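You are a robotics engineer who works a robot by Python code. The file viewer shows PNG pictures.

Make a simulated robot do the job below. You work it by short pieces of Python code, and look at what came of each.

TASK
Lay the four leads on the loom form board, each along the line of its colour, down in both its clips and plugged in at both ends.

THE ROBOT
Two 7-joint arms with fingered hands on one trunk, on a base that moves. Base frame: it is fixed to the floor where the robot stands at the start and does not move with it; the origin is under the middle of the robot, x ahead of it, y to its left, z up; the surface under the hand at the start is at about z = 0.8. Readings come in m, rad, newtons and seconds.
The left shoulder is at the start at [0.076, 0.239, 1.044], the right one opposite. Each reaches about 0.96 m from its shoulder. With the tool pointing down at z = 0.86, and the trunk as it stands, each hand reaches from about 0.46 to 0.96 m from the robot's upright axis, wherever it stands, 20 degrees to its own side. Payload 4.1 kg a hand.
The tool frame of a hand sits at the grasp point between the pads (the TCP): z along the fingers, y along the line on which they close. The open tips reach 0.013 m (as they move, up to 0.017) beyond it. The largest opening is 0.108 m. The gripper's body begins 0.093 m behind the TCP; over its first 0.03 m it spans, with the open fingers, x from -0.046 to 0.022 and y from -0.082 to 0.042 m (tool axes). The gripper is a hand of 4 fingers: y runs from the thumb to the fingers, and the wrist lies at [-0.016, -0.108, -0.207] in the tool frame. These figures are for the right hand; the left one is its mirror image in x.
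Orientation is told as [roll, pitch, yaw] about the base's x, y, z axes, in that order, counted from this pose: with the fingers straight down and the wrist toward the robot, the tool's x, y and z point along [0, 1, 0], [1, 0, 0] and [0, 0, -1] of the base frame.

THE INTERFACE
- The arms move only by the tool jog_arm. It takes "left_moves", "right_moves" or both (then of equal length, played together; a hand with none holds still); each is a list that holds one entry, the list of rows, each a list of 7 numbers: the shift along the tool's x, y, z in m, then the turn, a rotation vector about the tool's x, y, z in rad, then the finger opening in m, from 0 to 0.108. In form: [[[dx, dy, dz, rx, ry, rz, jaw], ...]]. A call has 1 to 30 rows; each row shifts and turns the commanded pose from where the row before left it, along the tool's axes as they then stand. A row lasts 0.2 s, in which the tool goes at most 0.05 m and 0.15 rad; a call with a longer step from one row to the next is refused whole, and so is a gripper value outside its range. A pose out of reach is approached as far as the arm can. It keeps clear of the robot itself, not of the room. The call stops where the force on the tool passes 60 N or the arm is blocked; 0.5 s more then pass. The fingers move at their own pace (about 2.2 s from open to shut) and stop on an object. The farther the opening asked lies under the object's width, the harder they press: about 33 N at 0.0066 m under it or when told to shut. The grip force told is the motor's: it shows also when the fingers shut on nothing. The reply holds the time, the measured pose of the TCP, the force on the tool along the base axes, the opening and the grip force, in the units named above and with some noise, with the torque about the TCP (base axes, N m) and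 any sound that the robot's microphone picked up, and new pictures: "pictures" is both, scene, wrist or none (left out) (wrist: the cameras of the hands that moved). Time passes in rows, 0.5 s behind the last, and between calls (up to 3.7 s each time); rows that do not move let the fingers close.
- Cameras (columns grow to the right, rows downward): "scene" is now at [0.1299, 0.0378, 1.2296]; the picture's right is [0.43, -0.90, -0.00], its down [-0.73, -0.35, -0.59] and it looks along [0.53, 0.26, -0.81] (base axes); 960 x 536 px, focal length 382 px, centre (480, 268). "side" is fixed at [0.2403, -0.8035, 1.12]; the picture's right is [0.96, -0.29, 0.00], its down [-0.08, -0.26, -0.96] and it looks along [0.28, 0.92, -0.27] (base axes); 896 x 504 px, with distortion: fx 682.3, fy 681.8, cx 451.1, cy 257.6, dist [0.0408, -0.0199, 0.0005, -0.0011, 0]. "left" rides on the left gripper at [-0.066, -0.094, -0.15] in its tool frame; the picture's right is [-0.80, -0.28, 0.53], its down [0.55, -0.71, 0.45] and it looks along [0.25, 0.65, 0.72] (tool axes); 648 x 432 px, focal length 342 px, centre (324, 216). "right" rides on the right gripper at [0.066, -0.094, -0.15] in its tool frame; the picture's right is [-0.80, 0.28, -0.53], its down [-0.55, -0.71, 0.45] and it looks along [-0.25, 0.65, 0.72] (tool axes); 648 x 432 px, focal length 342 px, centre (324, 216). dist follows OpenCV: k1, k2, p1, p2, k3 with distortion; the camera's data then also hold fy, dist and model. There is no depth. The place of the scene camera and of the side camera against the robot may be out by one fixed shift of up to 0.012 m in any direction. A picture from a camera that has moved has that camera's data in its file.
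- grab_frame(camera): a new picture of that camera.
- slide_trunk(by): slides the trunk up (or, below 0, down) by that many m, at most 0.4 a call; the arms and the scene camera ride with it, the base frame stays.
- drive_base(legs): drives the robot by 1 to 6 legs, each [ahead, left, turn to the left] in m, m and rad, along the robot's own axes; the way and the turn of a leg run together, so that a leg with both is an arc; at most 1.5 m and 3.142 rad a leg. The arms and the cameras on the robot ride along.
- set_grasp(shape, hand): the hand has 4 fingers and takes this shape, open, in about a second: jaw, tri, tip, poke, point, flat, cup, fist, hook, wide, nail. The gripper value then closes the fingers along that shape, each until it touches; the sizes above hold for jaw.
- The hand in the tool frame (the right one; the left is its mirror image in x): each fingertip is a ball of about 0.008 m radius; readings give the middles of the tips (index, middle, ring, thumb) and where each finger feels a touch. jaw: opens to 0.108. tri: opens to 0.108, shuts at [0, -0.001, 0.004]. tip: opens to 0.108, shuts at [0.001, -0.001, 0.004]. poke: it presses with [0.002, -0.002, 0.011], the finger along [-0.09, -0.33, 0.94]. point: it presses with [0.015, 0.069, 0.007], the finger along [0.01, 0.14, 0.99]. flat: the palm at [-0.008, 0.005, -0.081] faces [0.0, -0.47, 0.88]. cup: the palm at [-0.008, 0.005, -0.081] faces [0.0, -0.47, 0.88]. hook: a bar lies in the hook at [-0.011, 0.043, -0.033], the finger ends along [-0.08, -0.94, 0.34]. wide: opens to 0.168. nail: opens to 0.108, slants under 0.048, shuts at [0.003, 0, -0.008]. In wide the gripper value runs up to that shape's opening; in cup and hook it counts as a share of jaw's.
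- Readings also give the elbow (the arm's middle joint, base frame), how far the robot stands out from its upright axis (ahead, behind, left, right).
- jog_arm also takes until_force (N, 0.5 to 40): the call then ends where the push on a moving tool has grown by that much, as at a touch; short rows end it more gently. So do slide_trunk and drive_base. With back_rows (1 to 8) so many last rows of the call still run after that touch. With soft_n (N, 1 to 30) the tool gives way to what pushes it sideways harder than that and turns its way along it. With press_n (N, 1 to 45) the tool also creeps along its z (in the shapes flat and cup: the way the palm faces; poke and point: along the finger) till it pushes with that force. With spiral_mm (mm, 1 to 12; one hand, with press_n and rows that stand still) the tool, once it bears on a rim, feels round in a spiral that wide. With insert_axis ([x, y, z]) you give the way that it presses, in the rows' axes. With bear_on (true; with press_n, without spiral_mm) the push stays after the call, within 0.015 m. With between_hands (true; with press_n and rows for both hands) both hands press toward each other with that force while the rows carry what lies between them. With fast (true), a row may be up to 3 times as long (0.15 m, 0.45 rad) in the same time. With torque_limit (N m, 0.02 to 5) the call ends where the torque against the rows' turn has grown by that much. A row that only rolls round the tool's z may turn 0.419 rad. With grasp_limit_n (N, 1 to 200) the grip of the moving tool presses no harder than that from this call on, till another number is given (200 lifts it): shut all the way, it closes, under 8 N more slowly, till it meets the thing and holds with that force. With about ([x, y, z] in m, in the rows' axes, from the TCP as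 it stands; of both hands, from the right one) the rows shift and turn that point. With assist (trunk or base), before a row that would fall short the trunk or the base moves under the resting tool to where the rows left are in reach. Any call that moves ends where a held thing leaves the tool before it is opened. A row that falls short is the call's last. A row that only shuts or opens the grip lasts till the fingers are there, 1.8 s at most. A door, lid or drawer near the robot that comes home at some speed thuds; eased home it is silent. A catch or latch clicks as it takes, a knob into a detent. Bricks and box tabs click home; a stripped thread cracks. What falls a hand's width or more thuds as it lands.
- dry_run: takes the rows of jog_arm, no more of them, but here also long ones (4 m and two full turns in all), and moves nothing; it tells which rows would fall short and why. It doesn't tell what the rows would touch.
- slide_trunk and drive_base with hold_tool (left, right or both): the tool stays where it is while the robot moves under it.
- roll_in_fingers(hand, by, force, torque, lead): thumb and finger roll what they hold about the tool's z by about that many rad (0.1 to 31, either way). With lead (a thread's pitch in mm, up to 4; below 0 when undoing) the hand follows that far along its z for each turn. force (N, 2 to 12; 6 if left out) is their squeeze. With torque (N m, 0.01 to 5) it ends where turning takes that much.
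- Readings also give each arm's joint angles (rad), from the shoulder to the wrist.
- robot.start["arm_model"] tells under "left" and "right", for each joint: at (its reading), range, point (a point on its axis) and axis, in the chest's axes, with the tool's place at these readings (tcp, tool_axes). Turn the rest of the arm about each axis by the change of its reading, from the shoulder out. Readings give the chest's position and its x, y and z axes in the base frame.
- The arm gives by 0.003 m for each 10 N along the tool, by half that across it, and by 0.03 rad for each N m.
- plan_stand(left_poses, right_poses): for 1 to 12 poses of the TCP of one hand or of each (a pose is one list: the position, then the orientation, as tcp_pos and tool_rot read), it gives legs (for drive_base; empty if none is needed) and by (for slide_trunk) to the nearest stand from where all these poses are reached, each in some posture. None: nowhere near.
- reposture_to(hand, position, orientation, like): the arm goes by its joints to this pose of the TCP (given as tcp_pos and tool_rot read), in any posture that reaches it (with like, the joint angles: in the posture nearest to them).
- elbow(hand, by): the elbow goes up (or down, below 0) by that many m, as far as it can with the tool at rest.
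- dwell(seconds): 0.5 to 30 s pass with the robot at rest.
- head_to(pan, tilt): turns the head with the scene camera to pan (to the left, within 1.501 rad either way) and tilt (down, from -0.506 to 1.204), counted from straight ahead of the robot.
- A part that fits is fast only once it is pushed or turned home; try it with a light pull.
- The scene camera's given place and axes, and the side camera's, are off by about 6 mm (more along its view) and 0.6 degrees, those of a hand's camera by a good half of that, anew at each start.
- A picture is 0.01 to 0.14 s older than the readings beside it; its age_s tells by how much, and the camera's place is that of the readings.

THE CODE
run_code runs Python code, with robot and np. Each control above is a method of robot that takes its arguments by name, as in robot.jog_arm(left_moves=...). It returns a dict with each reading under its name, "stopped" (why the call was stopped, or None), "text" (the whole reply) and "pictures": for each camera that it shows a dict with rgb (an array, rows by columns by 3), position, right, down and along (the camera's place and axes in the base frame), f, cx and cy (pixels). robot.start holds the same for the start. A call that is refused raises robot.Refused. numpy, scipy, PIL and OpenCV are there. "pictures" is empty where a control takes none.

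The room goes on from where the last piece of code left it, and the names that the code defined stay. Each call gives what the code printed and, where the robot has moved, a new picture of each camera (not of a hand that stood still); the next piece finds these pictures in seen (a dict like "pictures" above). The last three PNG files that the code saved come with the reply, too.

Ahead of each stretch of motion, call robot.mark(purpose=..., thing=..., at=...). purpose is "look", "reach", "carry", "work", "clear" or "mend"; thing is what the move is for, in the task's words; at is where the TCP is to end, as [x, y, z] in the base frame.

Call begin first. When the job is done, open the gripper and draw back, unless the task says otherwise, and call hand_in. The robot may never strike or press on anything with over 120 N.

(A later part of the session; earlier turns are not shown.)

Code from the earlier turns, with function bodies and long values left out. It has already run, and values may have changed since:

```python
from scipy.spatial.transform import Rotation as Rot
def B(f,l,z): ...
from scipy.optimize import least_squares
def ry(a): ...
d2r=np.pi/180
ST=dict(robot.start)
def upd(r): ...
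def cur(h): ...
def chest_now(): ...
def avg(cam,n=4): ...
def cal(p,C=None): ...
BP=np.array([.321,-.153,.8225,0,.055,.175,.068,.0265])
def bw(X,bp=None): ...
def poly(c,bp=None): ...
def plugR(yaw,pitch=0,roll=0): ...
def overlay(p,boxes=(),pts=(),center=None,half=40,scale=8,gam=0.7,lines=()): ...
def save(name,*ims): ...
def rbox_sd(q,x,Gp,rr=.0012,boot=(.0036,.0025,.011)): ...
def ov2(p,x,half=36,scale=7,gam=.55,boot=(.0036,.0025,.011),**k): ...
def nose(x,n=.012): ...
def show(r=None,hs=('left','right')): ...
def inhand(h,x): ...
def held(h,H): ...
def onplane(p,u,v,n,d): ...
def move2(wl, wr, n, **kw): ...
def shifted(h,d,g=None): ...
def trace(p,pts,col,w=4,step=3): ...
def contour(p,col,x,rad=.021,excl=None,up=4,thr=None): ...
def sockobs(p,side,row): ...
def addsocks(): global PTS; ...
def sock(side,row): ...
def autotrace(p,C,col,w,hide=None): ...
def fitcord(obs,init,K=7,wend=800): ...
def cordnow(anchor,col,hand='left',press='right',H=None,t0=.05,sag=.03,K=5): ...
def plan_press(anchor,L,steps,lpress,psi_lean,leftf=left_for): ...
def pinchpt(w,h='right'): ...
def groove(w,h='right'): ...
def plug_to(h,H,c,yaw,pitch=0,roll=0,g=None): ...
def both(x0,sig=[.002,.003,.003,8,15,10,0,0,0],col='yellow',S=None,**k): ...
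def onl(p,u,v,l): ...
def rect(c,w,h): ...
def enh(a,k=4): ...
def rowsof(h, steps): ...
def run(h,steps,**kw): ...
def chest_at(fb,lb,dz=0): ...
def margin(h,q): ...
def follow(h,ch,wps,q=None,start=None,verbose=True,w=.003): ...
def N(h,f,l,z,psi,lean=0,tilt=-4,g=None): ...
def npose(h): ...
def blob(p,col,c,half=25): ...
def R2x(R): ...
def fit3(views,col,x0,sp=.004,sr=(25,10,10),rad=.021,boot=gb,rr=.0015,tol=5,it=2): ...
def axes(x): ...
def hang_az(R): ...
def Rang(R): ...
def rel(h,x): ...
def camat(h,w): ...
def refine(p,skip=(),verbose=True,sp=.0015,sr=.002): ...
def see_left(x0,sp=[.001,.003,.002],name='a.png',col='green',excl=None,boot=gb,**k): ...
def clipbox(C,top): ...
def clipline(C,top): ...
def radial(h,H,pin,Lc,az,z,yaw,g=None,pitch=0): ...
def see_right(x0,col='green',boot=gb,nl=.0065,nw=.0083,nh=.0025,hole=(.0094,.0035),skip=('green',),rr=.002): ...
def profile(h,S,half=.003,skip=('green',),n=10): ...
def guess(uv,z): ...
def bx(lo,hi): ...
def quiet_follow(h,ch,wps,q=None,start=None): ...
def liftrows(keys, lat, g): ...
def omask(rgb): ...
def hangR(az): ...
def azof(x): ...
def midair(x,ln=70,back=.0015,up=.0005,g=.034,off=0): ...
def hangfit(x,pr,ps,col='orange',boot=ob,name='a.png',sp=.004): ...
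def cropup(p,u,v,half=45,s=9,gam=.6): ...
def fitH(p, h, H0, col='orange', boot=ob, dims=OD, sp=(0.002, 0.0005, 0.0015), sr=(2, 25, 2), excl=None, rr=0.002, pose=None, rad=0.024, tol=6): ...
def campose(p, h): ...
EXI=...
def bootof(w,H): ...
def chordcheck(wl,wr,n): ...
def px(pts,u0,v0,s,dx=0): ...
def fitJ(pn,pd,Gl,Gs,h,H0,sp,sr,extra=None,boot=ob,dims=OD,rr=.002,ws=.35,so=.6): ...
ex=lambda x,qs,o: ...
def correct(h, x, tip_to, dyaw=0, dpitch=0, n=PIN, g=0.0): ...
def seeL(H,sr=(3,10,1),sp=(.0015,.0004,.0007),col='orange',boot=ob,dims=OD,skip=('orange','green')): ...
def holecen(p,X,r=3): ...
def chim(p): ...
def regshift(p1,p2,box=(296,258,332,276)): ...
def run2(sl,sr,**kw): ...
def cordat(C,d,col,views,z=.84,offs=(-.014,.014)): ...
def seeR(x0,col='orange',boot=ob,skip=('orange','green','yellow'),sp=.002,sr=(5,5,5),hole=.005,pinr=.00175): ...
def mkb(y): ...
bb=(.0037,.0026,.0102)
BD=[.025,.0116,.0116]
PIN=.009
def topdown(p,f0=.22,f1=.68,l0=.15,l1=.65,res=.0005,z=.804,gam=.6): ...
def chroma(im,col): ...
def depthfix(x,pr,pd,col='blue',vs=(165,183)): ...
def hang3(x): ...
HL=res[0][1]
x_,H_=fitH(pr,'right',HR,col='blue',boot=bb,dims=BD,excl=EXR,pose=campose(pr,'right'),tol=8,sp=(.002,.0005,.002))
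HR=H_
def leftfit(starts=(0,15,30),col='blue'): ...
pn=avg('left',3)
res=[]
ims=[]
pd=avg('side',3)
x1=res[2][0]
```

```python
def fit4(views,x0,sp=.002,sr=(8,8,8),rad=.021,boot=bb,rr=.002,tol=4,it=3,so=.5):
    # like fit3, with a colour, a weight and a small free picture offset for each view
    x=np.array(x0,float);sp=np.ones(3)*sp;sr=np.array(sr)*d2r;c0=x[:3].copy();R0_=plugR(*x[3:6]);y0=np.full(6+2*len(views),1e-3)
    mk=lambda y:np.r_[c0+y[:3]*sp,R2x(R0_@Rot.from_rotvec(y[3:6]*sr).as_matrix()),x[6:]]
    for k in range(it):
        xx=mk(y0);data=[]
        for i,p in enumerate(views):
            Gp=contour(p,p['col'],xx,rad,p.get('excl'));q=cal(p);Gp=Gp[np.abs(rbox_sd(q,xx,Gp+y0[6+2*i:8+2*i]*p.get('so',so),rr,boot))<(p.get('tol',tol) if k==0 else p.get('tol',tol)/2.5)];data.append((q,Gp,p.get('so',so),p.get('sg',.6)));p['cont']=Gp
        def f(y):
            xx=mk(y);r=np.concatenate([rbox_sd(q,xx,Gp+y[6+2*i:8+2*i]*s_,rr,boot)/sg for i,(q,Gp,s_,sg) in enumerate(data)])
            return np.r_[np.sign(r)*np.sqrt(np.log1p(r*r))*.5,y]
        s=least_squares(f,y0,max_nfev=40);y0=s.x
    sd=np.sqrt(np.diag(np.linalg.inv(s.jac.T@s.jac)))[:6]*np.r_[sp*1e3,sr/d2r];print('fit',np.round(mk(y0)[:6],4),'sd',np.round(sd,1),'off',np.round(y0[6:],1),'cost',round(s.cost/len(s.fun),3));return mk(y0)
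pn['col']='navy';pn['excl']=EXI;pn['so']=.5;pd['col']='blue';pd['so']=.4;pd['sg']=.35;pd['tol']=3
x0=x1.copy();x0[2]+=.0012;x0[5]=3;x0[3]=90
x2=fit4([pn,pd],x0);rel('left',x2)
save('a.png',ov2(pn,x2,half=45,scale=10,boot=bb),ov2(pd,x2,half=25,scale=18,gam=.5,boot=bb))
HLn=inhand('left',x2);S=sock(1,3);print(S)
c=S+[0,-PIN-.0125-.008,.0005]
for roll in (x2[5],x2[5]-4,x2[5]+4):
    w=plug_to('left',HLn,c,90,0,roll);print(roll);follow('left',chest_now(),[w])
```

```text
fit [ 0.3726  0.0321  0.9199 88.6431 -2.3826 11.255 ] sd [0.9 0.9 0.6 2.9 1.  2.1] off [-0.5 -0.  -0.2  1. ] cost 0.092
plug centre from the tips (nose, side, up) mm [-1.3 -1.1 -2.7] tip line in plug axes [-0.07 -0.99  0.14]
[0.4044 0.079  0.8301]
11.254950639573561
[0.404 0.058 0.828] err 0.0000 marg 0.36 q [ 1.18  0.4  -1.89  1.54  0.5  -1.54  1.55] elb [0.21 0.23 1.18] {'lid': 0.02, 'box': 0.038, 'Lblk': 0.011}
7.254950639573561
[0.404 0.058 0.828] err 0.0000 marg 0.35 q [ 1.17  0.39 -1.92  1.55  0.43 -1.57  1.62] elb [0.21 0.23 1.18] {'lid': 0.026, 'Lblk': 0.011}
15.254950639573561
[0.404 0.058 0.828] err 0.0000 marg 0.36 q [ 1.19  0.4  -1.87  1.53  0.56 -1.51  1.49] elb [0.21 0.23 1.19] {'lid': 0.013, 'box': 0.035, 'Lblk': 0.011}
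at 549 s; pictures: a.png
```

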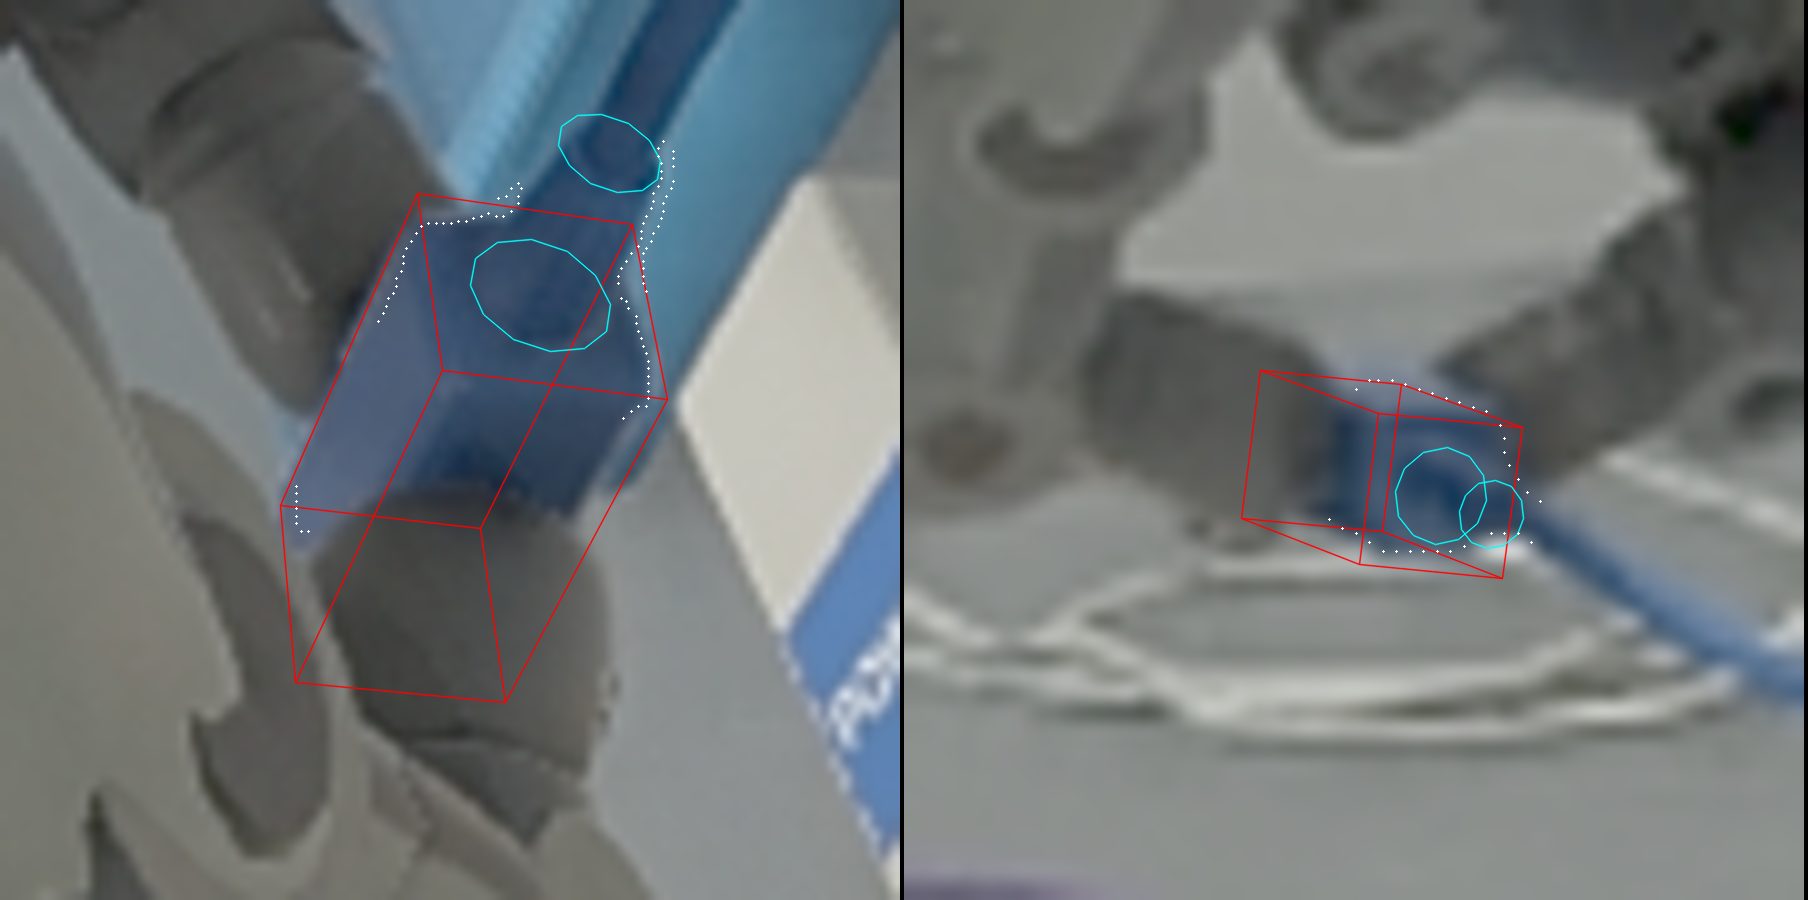

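```python
x3=x2.copy();x3[2]+=.0012;x3[3]=89;x3[4]=0;x3[5]=4;HL=inhand('left',x3)
c=S+[0,-PIN-.0125-.009,.0008]
wl=[plug_to('left',HL,(c+x3[:3])/2+[.004,0,0],90,0,1),plug_to('left',HL,c,90,0,0)]
e=c-[0,.0235,0];em=(c+x3[:3])/2+[.004,-.0235,0]
wr=[radial('right',HR,em,.453,-96,.948,-93,0.),radial('right',HR,e,.452,-100,.95,-96,0.)]
print(chordcheck(wl,wr,[4,5]));ch=chest_now();follow('left',ch,wl);follow('right',ch,wr)
robot.mark(purpose='carry',thing='blue lead (left plug to its socket)',at=[float(v) for v in wl[-1][0]])
r=move2(wl,wr,[4,5],hold=1)
def seeB(H,sr=(4,12,3),sp=(.0015,.0008,.001),col='blue',tol=5,n=4):
    pn=refine(avg('left',n),skip=('orange','green','yellow','blue'));pose=campose(pn,'left');x1,H1=fitH(pn,'left',H,col=col,boot=bb,dims=BD,excl=EXI,pose=pose,tol=tol,sr=sr,sp=sp)
    print(np.round(x1[:6],4),'pin',nose(x1,PIN),'front',nose(x1,0));pd=avg('side',n)
    save('a.png',ov2(pn,x1,half=45,scale=10,gam=.6,boot=bb),ov2(pd,x1,half=18,scale=25,gam=.5,boot=bb,pts=[B(*S),B(*nose(x1,PIN))]));return x1,H1,pn,pd
x1,H1,pn,pd=seeB(HL)
```

```text
[0.457 0.455 0.454 0.453 0.452 0.452 0.452 0.452 0.452]
[0.393 0.049 0.872] err 0.0000 marg 0.34 q [ 1.22  0.45 -1.86  1.7   0.47 -1.63  1.61] elb [0.22 0.25 1.2 ] {'lid': 0.024, 'Lblk': 0.028}
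[0.405 0.057 0.827] err 0.0000 marg 0.42 q [ 1.17  0.41 -1.91  1.56  0.41 -1.54  1.63] elb [0.21 0.24 1.18] {'lid': 0.025, 'Lblk': 0.012}
[ 0.346 -0.45   0.952] err 0.0000 marg 0.39 q [ 0.55  1.19 -1.07  2.12  0.19 -1.37  1.14] elb [ 0.   -0.62  1.19] {}
[ 0.328 -0.427  0.954] err 0.0000 marg 0.33 q [ 0.55  1.14 -1.08  2.18  0.17 -1.51  1.19] elb [ 0.01 -0.61  1.18] {}
{'left_touch': [[-0.0025, 0.0061, -0.0073], None, None, [-0.0013, -0.0054, -0.008]], 'right_touch': [[0.0023, 0.0048, 0.004], None, None, [0.0013, -0.0066, 0.0043]]}
left G [0.4077 0.0581 0.8218] [-0.8 34.4  0.8] F [ 0.5 -0.5  0.8] w 0.0072 gf 3.9 q [ 1.17  0.41 -1.9   1.57  0.42 -1.55  1.62] elb [0.21 0.24 1.18]
right G [ 0.3281 -0.4304  0.9485] [ -5.7 -24.9   0.4] F [-0.6 -0.   0.4] w 0.006 gf 6.1 q [ 0.53  1.16 -1.07  2.19  0.17 -1.51  1.18] elb [ 0.   -0.61  1.18]
few lines 0
shift mm [ 1.   0.  -0.6] turn deg [ 3.9  3.7 -0.4] sd [0.7 0.6 0.4 2.3 1.1 1.8] cost 0.076
[ 0.4049  0.0494  0.8289 89.7577 -3.296   4.138 ] pin [0.405  0.0709 0.8277] front [0.405  0.0619 0.8282]
at 551 s; pictures: scene, right, left, side, a.png
```

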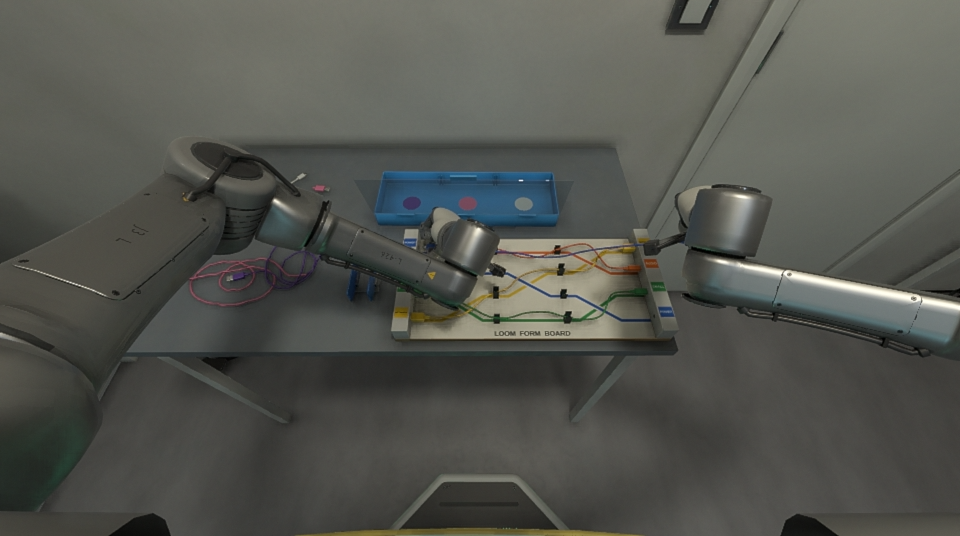

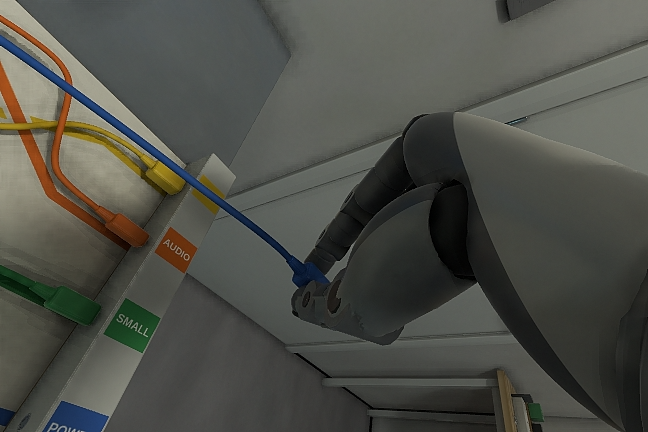

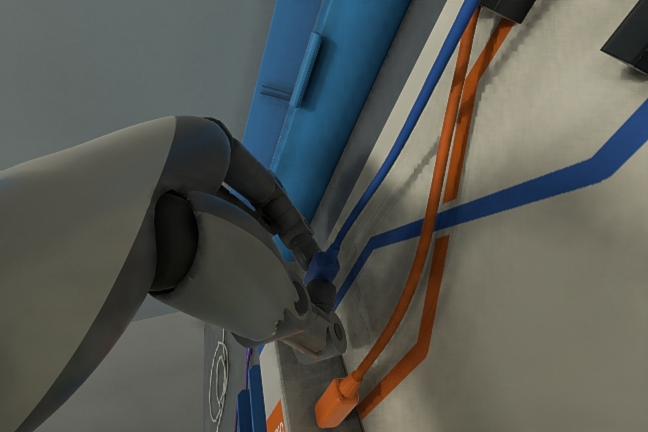

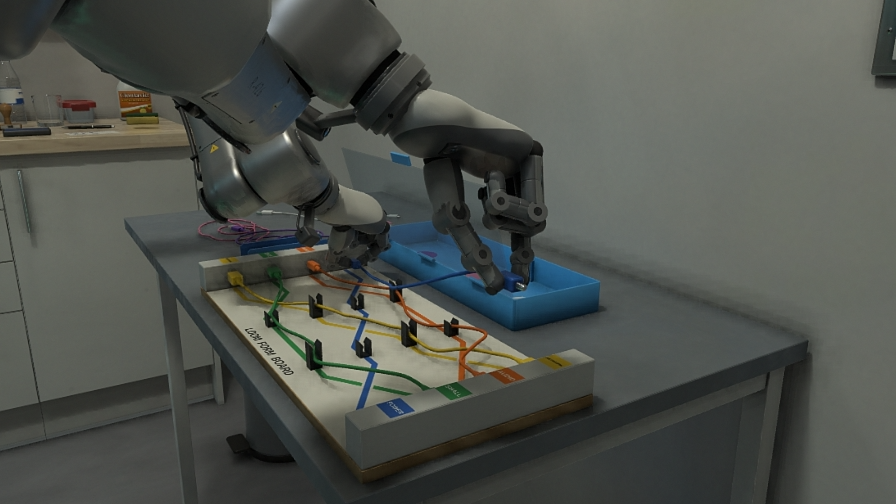

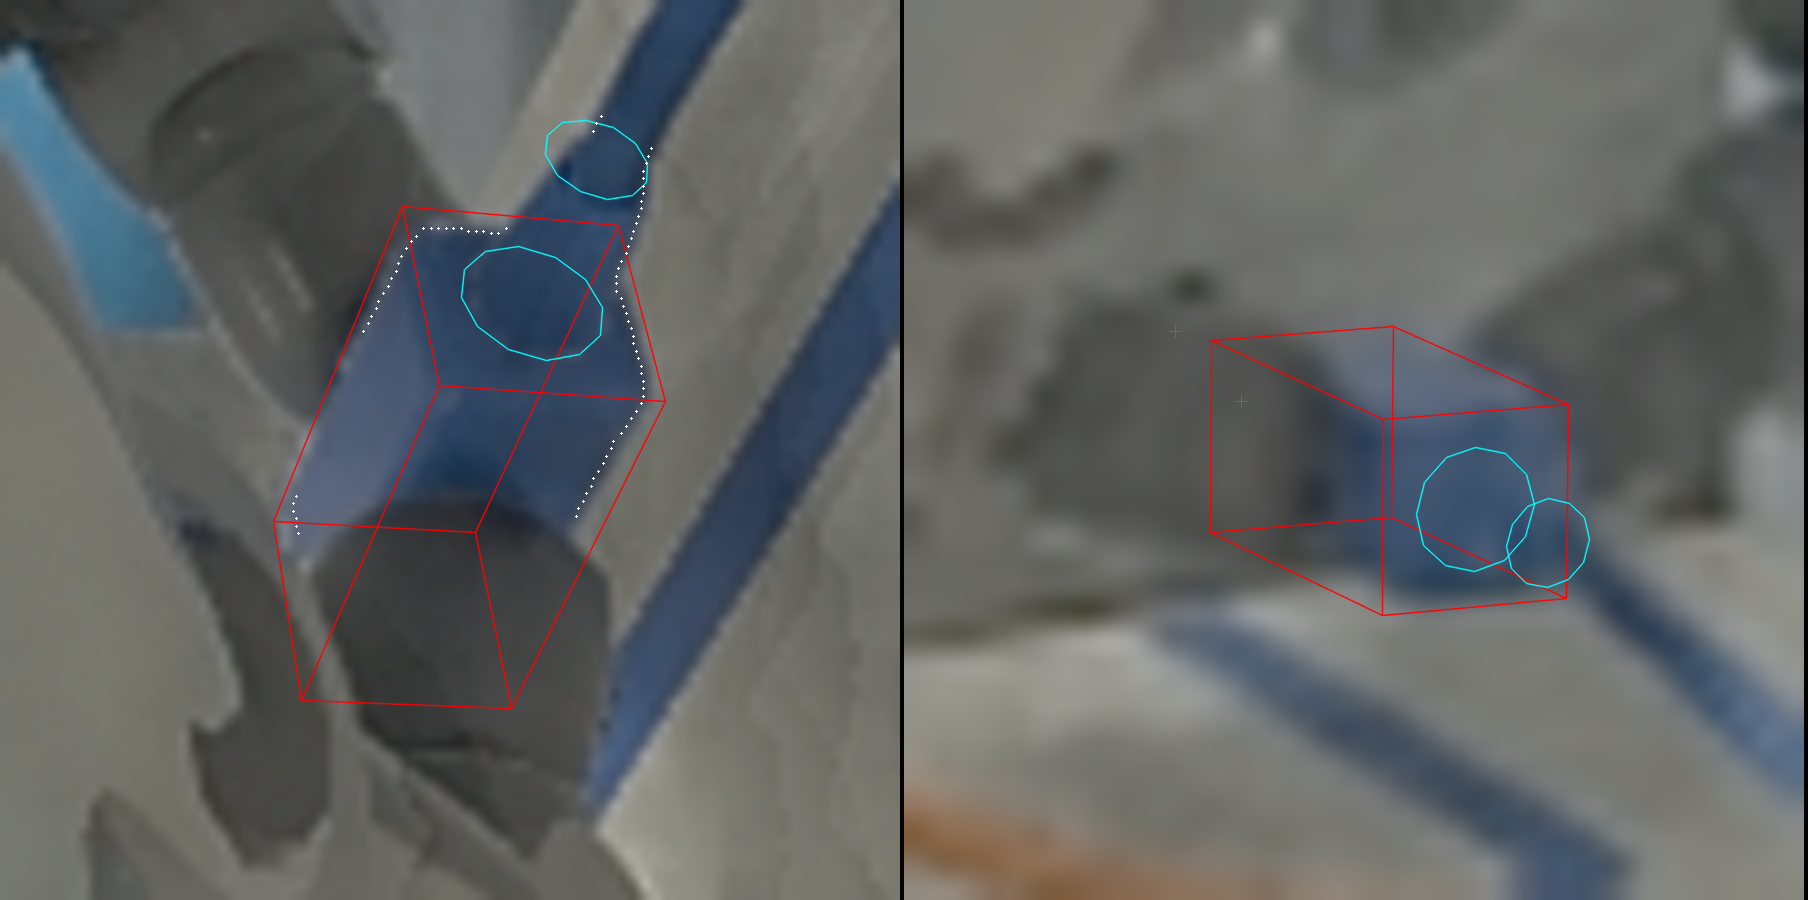

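```python
p0=avg('left',6)
for sk in (('green','yellow'),('green','yellow','orange')):
    p1=refine(p0,skip=sk)
pn=refine(p0,skip=('green','yellow'));pose=campose(pn,'left')
x1,H1=fitH(pn,'left',H1,col='blue',boot=bb,dims=BD,excl=EXI,pose=pose,tol=4,sr=(4,10,2),sp=(.0015,.0006,.0008))
print(np.round(x1[:6],4),'pin',nose(x1,PIN),'front',nose(x1,0));rel('left',x1)
pd=avg('side',8);pd['col']='blue';pd['so']=.25;pd['sg']=.3;pd['tol']=2.5
pn['col']='blue';pn['excl']=EXI;pn['so']=.4
x2=fit4([pn,pd],x1,sp=.001,sr=(4,5,2.5));print('pin',nose(x2,PIN),'front',nose(x2,0))
save('a.png',ov2(pn,x2,half=45,scale=10,gam=.6,boot=bb),ov2(pd,x2,half=18,scale=25,gam=.5,boot=bb,pts=[B(*S),B(*nose(x2,PIN))]))
```

```text
few lines 1
few lines 1
few lines 1
shift mm [ 0.3 -0.2 -0. ] turn deg [ 1.6 -0.5  0.5] sd [0.6 0.5 0.3 2.2 1.  1.6] cost 0.068
[ 0.4051  0.0497  0.8288 90.2474 -2.7627  5.7676] pin [0.405  0.0712 0.8278] front [0.4051 0.0622 0.8282]
plug centre from the tips (nose, side, up) mm [ 0.9  1.2 -2. ] tip line in plug axes [-0.08 -0.99  0.11]
fit [ 0.4054  0.05    0.8288 90.4701 -2.3449  6.983 ] sd [0.6 0.6 0.4 2.3 1.  1.6] off [-0.3 -0.2 -0.4  0.7] cost 0.062
pin [0.4053 0.0715 0.8279] front [0.4053 0.0625 0.8283]
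at 551 s; pictures: a.png
```

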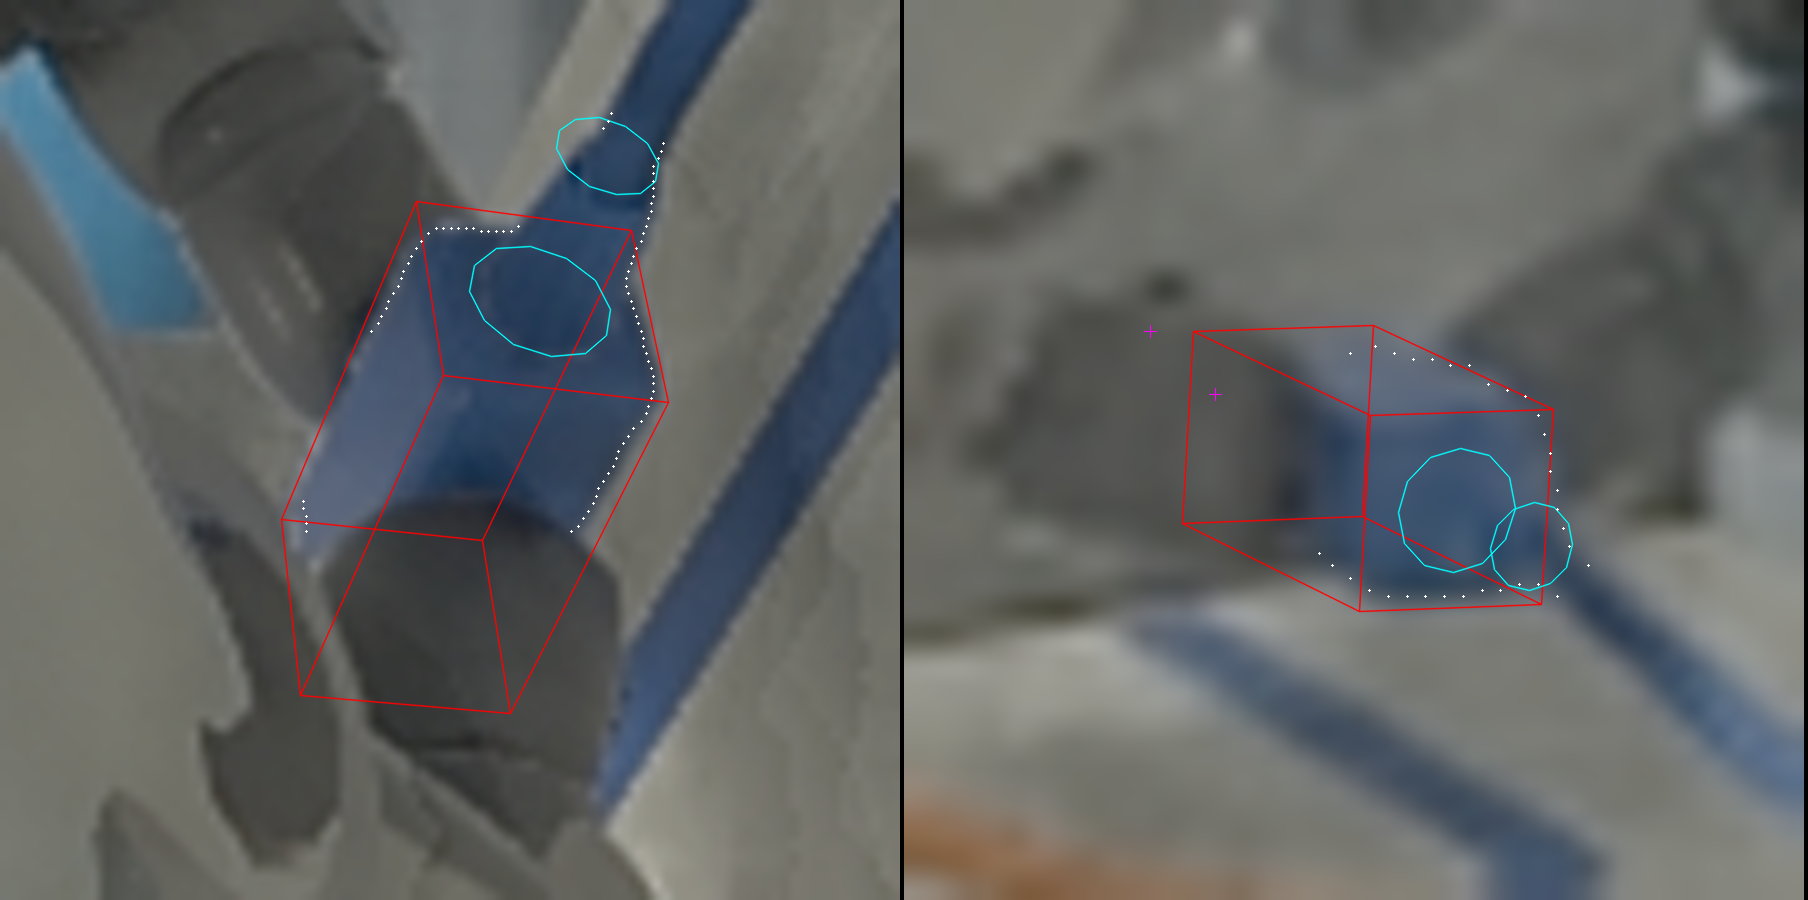

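```python
w=correct('left',x2,[S[0],S[1]-.0028,S[2]-.0003],dyaw=-.3,dpitch=2.0,n=PIN)
robot.mark(purpose='carry',thing='blue lead (left plug to its socket)',at=[float(v) for v in w[0]])
r=move2([w],[shifted('right',(.001,.0055,0))],[3],hold=1)
HL=inhand('left',x2) if False else H1
x1,H1,pn,pd=seeB(HL,sr=(4,10,2),sp=(.0015,.0006,.0008),tol=4,n=6)
pd['col']='blue';pd['so']=.25;pd['sg']=.3;pd['tol']=2.5;pn['col']='blue';pn['excl']=EXI;pn['so']=.4
x2=fit4([pn,pd],x1,sp=.001,sr=(4,5,2.5));print('pin',nose(x2,PIN),'front',nose(x2,0))
```

```text
{'left_touch': [[-0.0018, 0.0065, -0.0084], None, None, [-0.0011, -0.0055, -0.0082]], 'right_touch': [[0.0021, 0.0055, 0.0039], None, None, [0.0004, -0.0067, 0.0038]]}
left G [0.4052 0.0654 0.8239] [-1.4 36.1  0.5] F [-1.   0.2  0. ] w 0.0068 gf 4.2 q [ 1.17  0.41 -1.92  1.57  0.42 -1.56  1.61] elb [0.21 0.25 1.17]
right G [ 0.3284 -0.4253  0.9485] [ -5.6 -24.8   0.6] F [-0.6  0.3  0.3] w 0.006 gf 5.8 q [ 0.54  1.14 -1.07  2.19  0.16 -1.52  1.18] elb [ 0.   -0.61  1.18]
few lines 0
shift mm [-0.  -0.2 -0. ] turn deg [-0.   0.8  0.1] sd [0.6 0.5 0.3 2.2 0.9 1.5] cost 0.061
[ 0.4038  0.054   0.831  89.966  -1.6401  5.8106] pin [0.4038 0.0755 0.8304] front [0.4038 0.0665 0.8306]
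fit [ 0.4044  0.0544  0.8305 89.8514 -1.7074  5.6597] sd [0.6 0.6 0.4 2.3 0.9 1.6] off [ 0.4 -0.1 -0.3 -0.8] cost 0.066
pin [0.4044 0.0759 0.8299] front [0.4044 0.0669 0.8302]
at 553 s; pictures: scene, right, left, side, a.png
```

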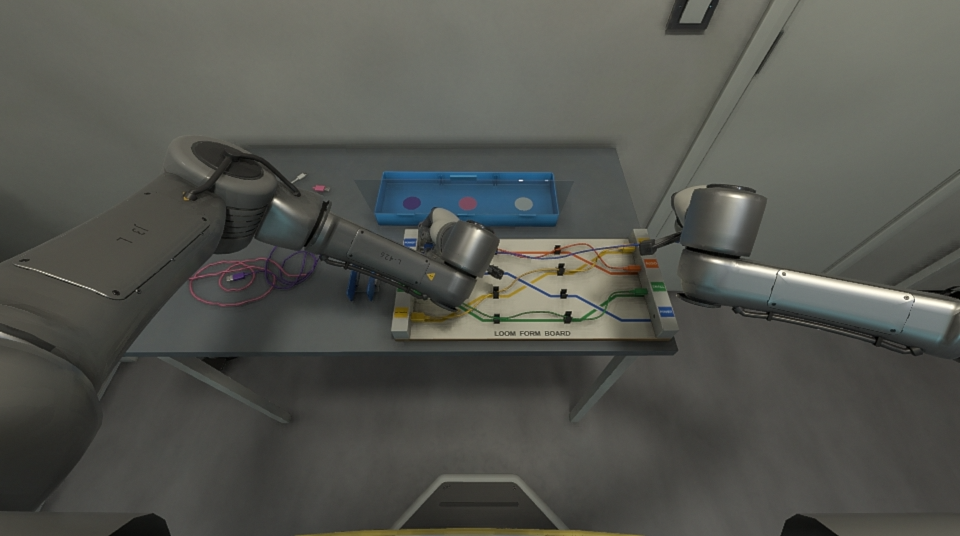

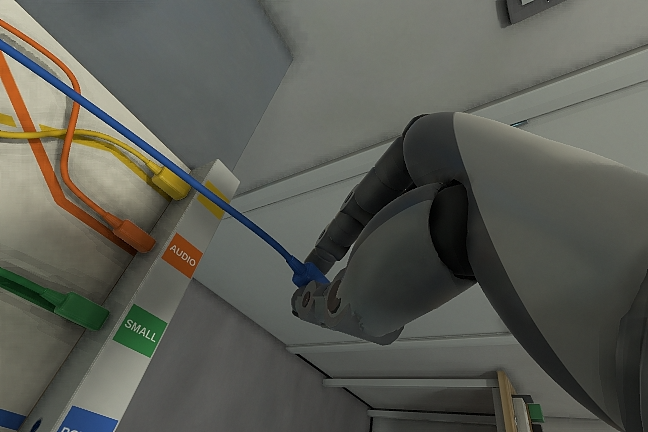

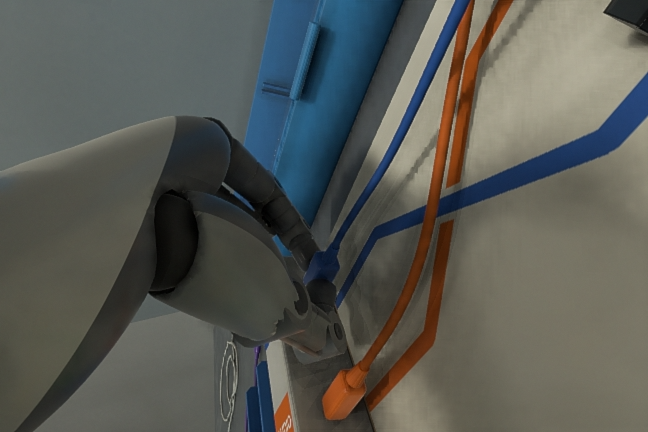

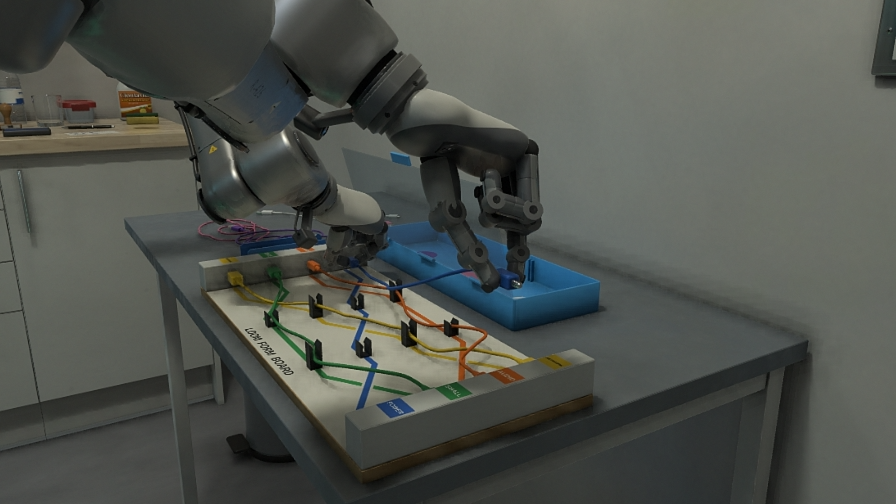

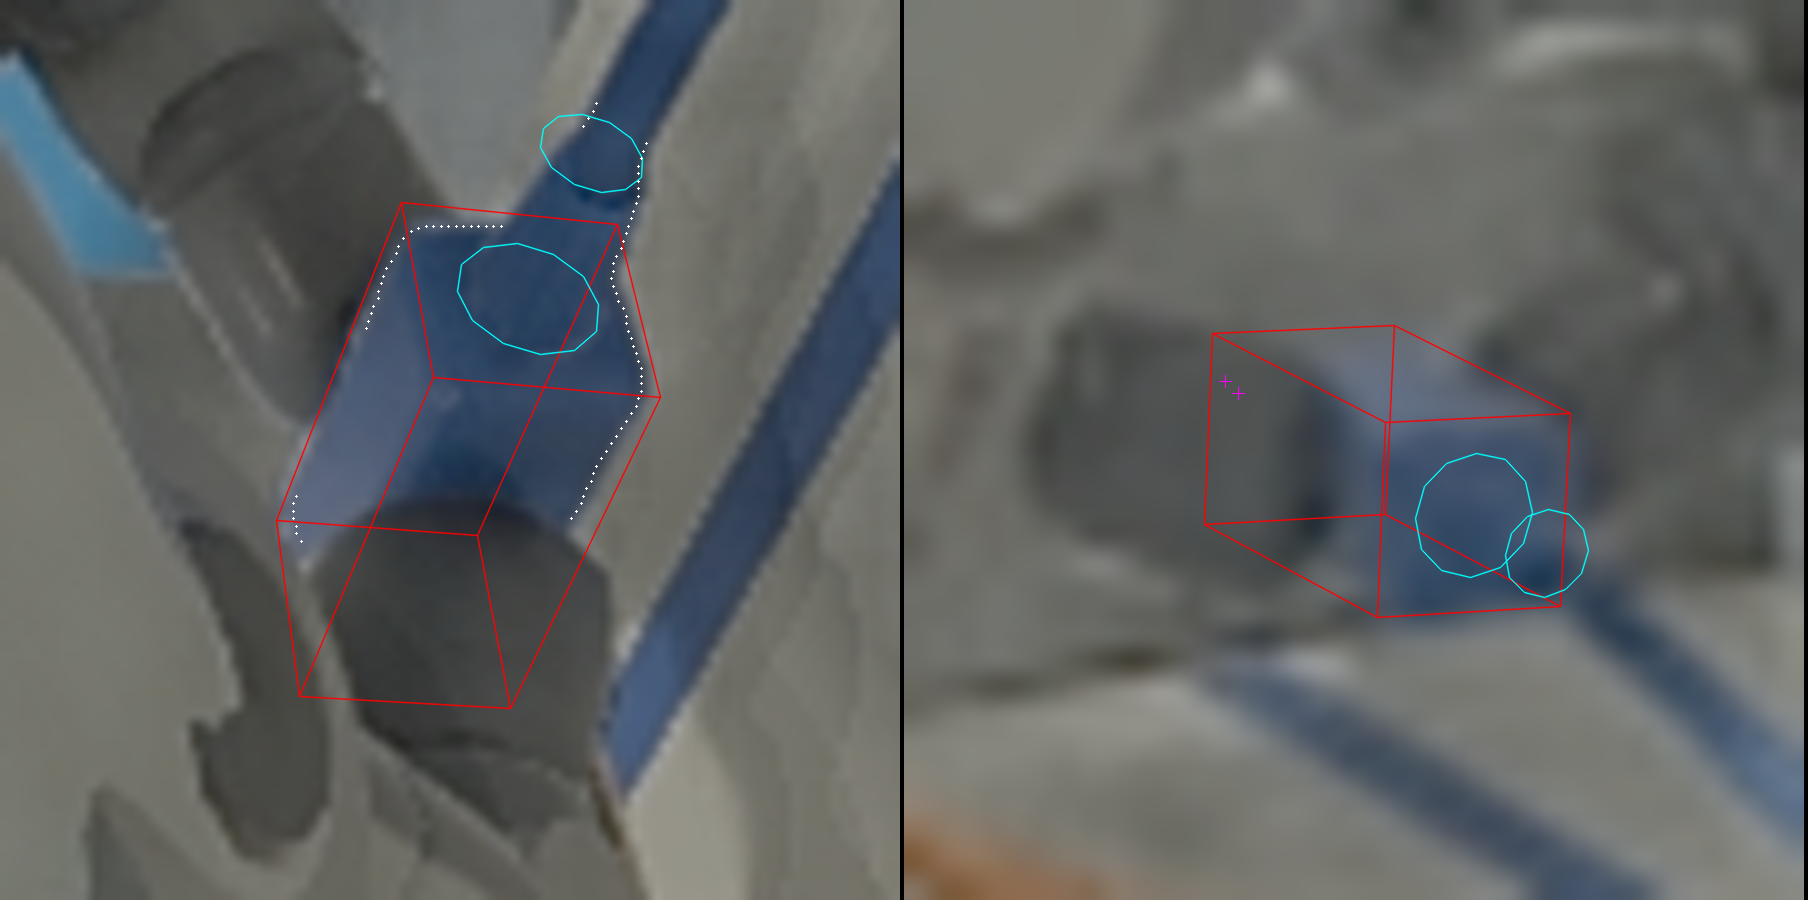

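```python
robot.mark(purpose='work',thing='blue lead (plug it into the left socket)',at=[float(v) for v in cur('left')[0]+B(0,.012,0)])
r=run2([((0,.0015,.0001),0.)]*8,[((0,.0019,0),0.)]*8,until_force=2.6)
x1,H1,pn,pd=seeB(H1,sr=(4,10,2),sp=(.0015,.0006,.0008),tol=4,n=4)
```

```text
STOPPED stopped in row 6 (left hand): the force on the tool changed by as much as was asked; the comman
{'left_touch': [[-0.0022, 0.006, -0.0078], None, None, [0.0026, -0.0057, -0.0034]], 'right_touch': [[0.0017, 0.0056, 0.0034], None, None, [0.0007, -0.0067, 0.0035]]}
left G [0.4047 0.0689 0.8237] [-1.4 36.1  0.5] F [-1.9 -1.4  0.4] w 0.0065 gf 6.4 q [ 1.17  0.42 -1.92  1.58  0.41 -1.57  1.61] elb [0.21 0.25 1.18]
right G [ 0.3276 -0.4147  0.9494] [ -5.6 -24.8   0.6] F [-0.6  0.2  0.3] w 0.006 gf 6.4 q [ 0.55  1.12 -1.08  2.19  0.16 -1.55  1.18] elb [ 0.01 -0.61  1.17]
few lines 0
shift mm [-0.4 -0.2 -0.3] turn deg [-2.3 -1.3 -0.4] sd [0.6 0.5 0.3 2.4 0.6 1.3] cost 0.046
[ 0.4033  0.0592  0.8307 89.5559 -0.3999  3.515 ] pin [0.4035 0.0807 0.8305] front [0.4034 0.0717 0.8306]
at 555 s; pictures: scene, right, left, side, a.png
```

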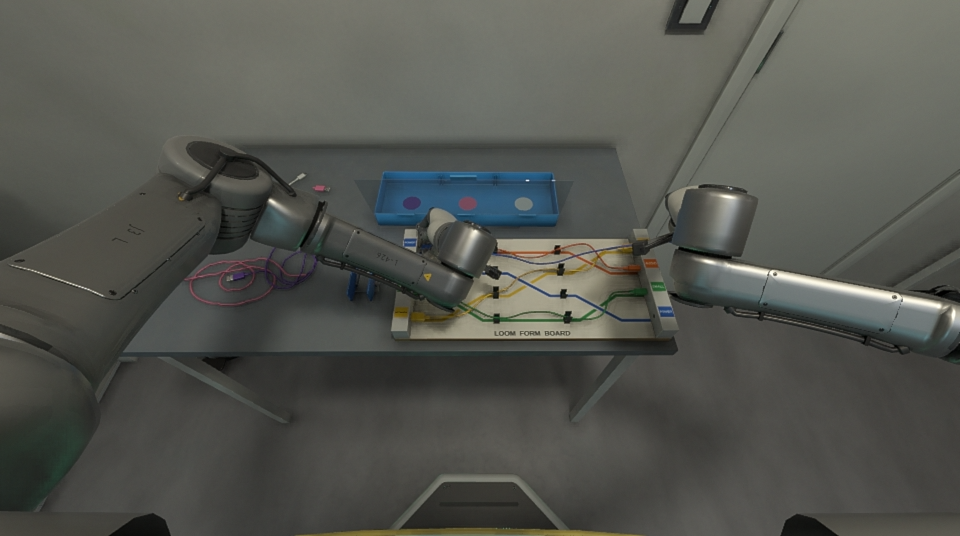

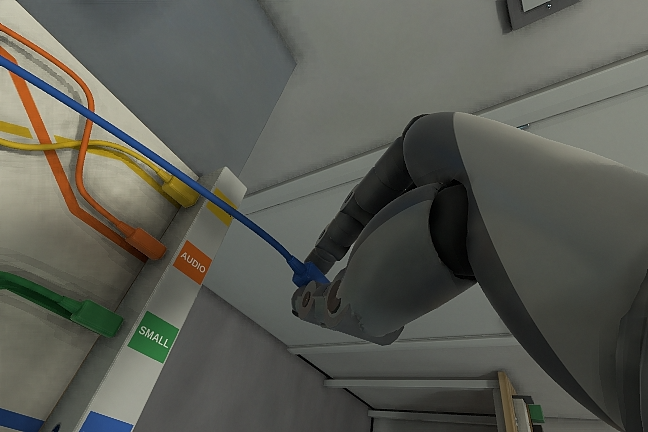

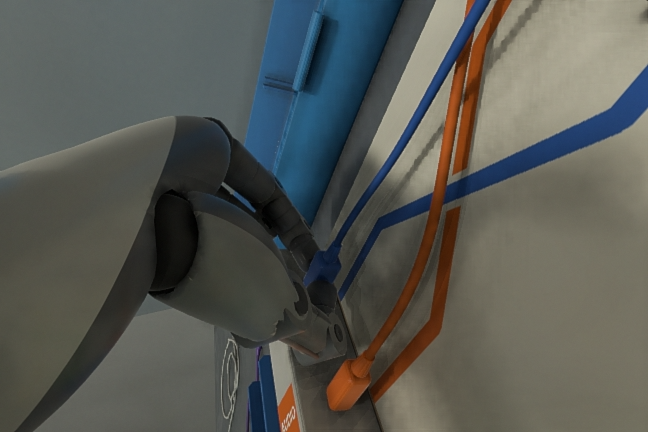

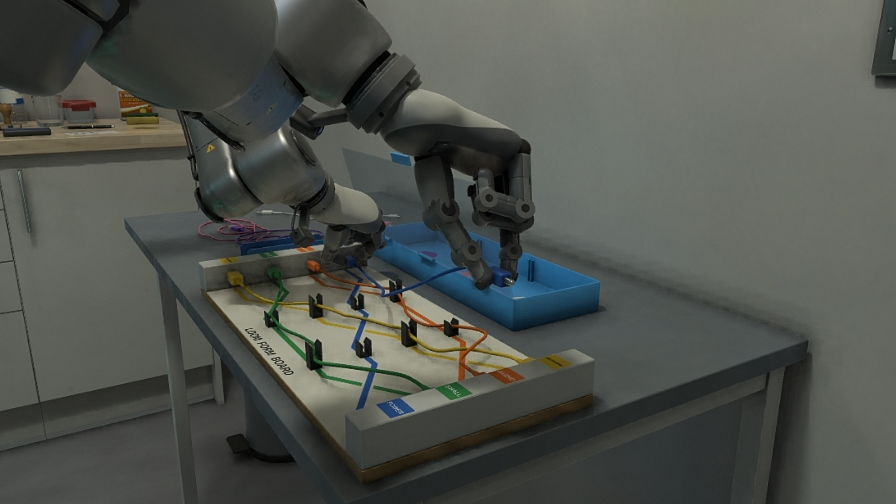

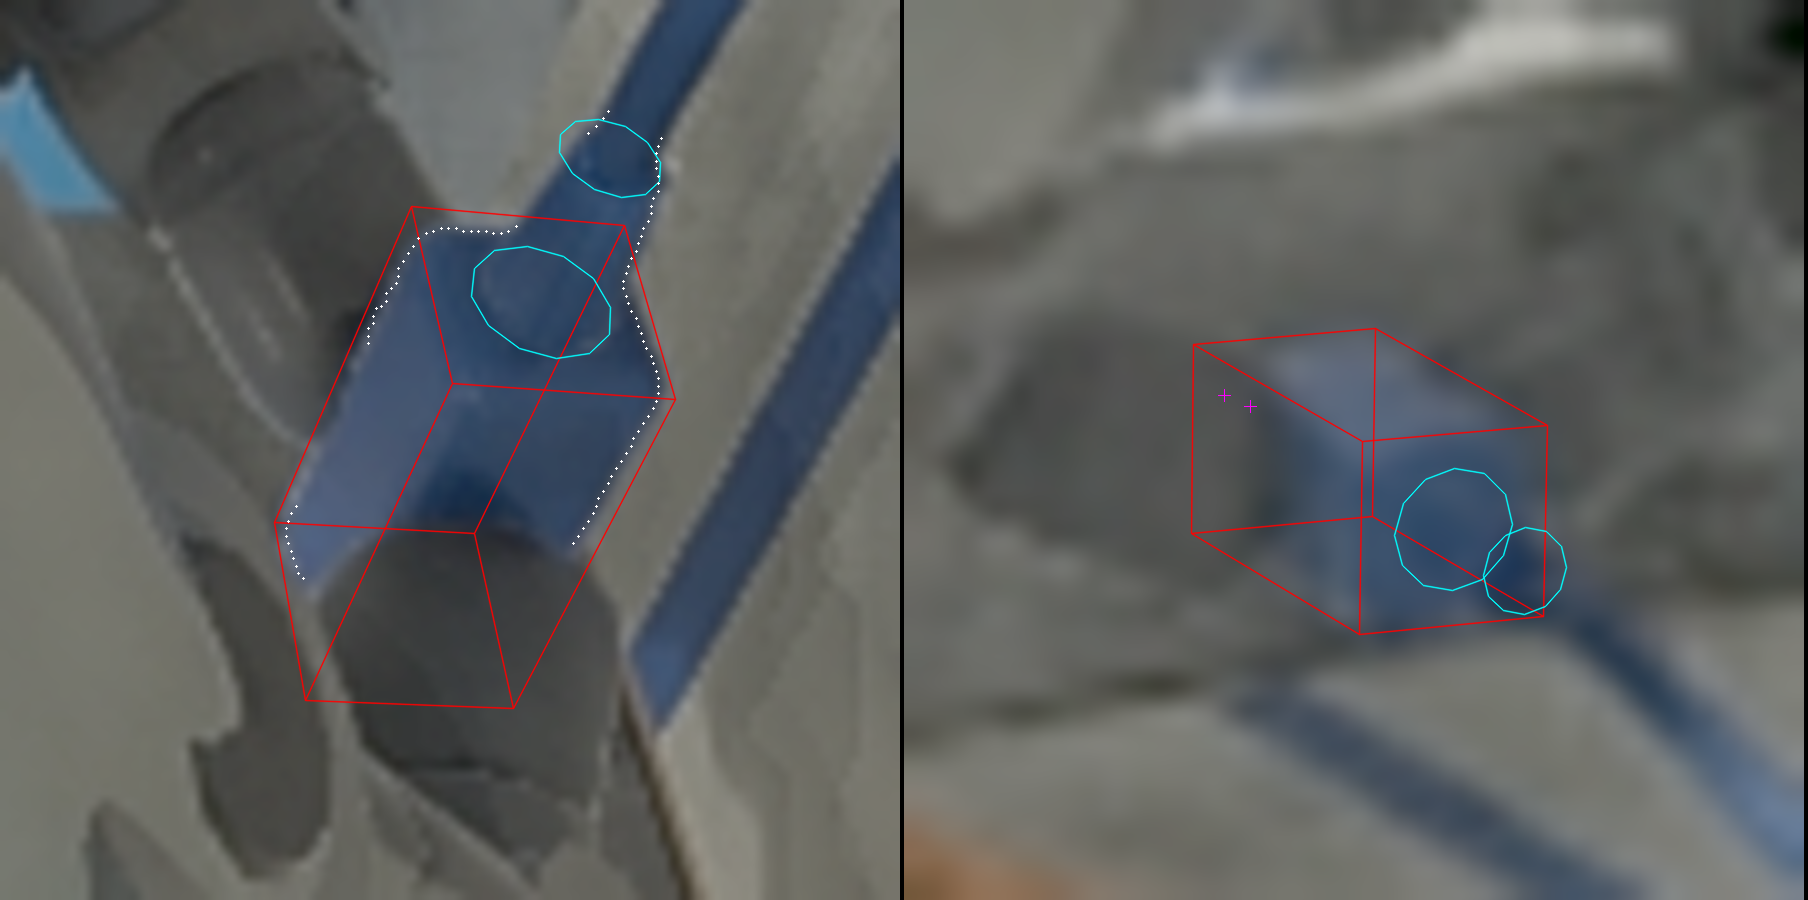

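```python
r=upd(robot.dwell(seconds=.6));show(r,('left',));print(ST['left_fingertips'])
x1,H1,pn,pd=seeB(H1,sr=(4,10,2),sp=(.0015,.0006,.0008),tol=4,n=8)
pd['col']='blue';pd['so']=.25;pd['sg']=.3;pd['tol']=2.5;pn['col']='blue';pn['excl']=EXI;pn['so']=.4
x2=fit4([pn,pd],x1,sp=.001,sr=(4,5,2.5));print('pin',nose(x2,PIN),'front',nose(x2,0));rel('left',x2)
L=[np.array([np.r_[q[:2],BP[2]] for q in bw(poly(c))]) for c in ('blue','orange')]
save('b.png',overlay(pn,center=B(.385,.03,.812),half=110,scale=5,lines=L))
```

```text
{'left_touch': [[-0.0025, 0.0061, -0.0074], None, None, [0.0024, -0.0061, -0.0032]], 'right_touch': [[0.0018, 0.0053, 0.0047], None, None, [0.0007, -0.0072, 0.0029]]}
left G [0.4045 0.0691 0.8237] [-1.4 36.1  0.5] F [-3.3 -0.4  0.1] w 0.0068 gf 9.9 q [ 1.17  0.42 -1.91  1.58  0.41 -1.57  1.61] elb [0.21 0.25 1.18]
[[-0.0047, 0.01, -0.0077], [0.0093, -0.0028, -0.0629], [0.027, -0.0037, -0.0713], [-0.0018, -0.012, -0.0085]]
few lines 0
shift mm [ 0.1 -0.2 -0.2] turn deg [-1.6 -0.5 -0.8] sd [0.6 0.5 0.3 2.4 0.7 1.3] cost 0.047
[ 0.4033  0.0595  0.8303 88.7647  0.0373  1.9828] pin [0.4037 0.081  0.8303] front [0.4035 0.072  0.8303]
fit [ 0.404   0.06    0.8299 87.049  -0.0023  0.3164] sd [0.5 0.6 0.4 2.5 0.7 1.2] off [ 0.2 -0.1 -0.4 -0.4] cost 0.057
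pin [0.4052 0.0814 0.8299] front [0.4047 0.0725 0.8299]
plug centre from the tips (nose, side, up) mm [ 0.6 -1.7 -1.5] tip line in plug axes [-0.1  -0.99 -0.04]
at 555 s; pictures: scene, side, a.png, b.png
```

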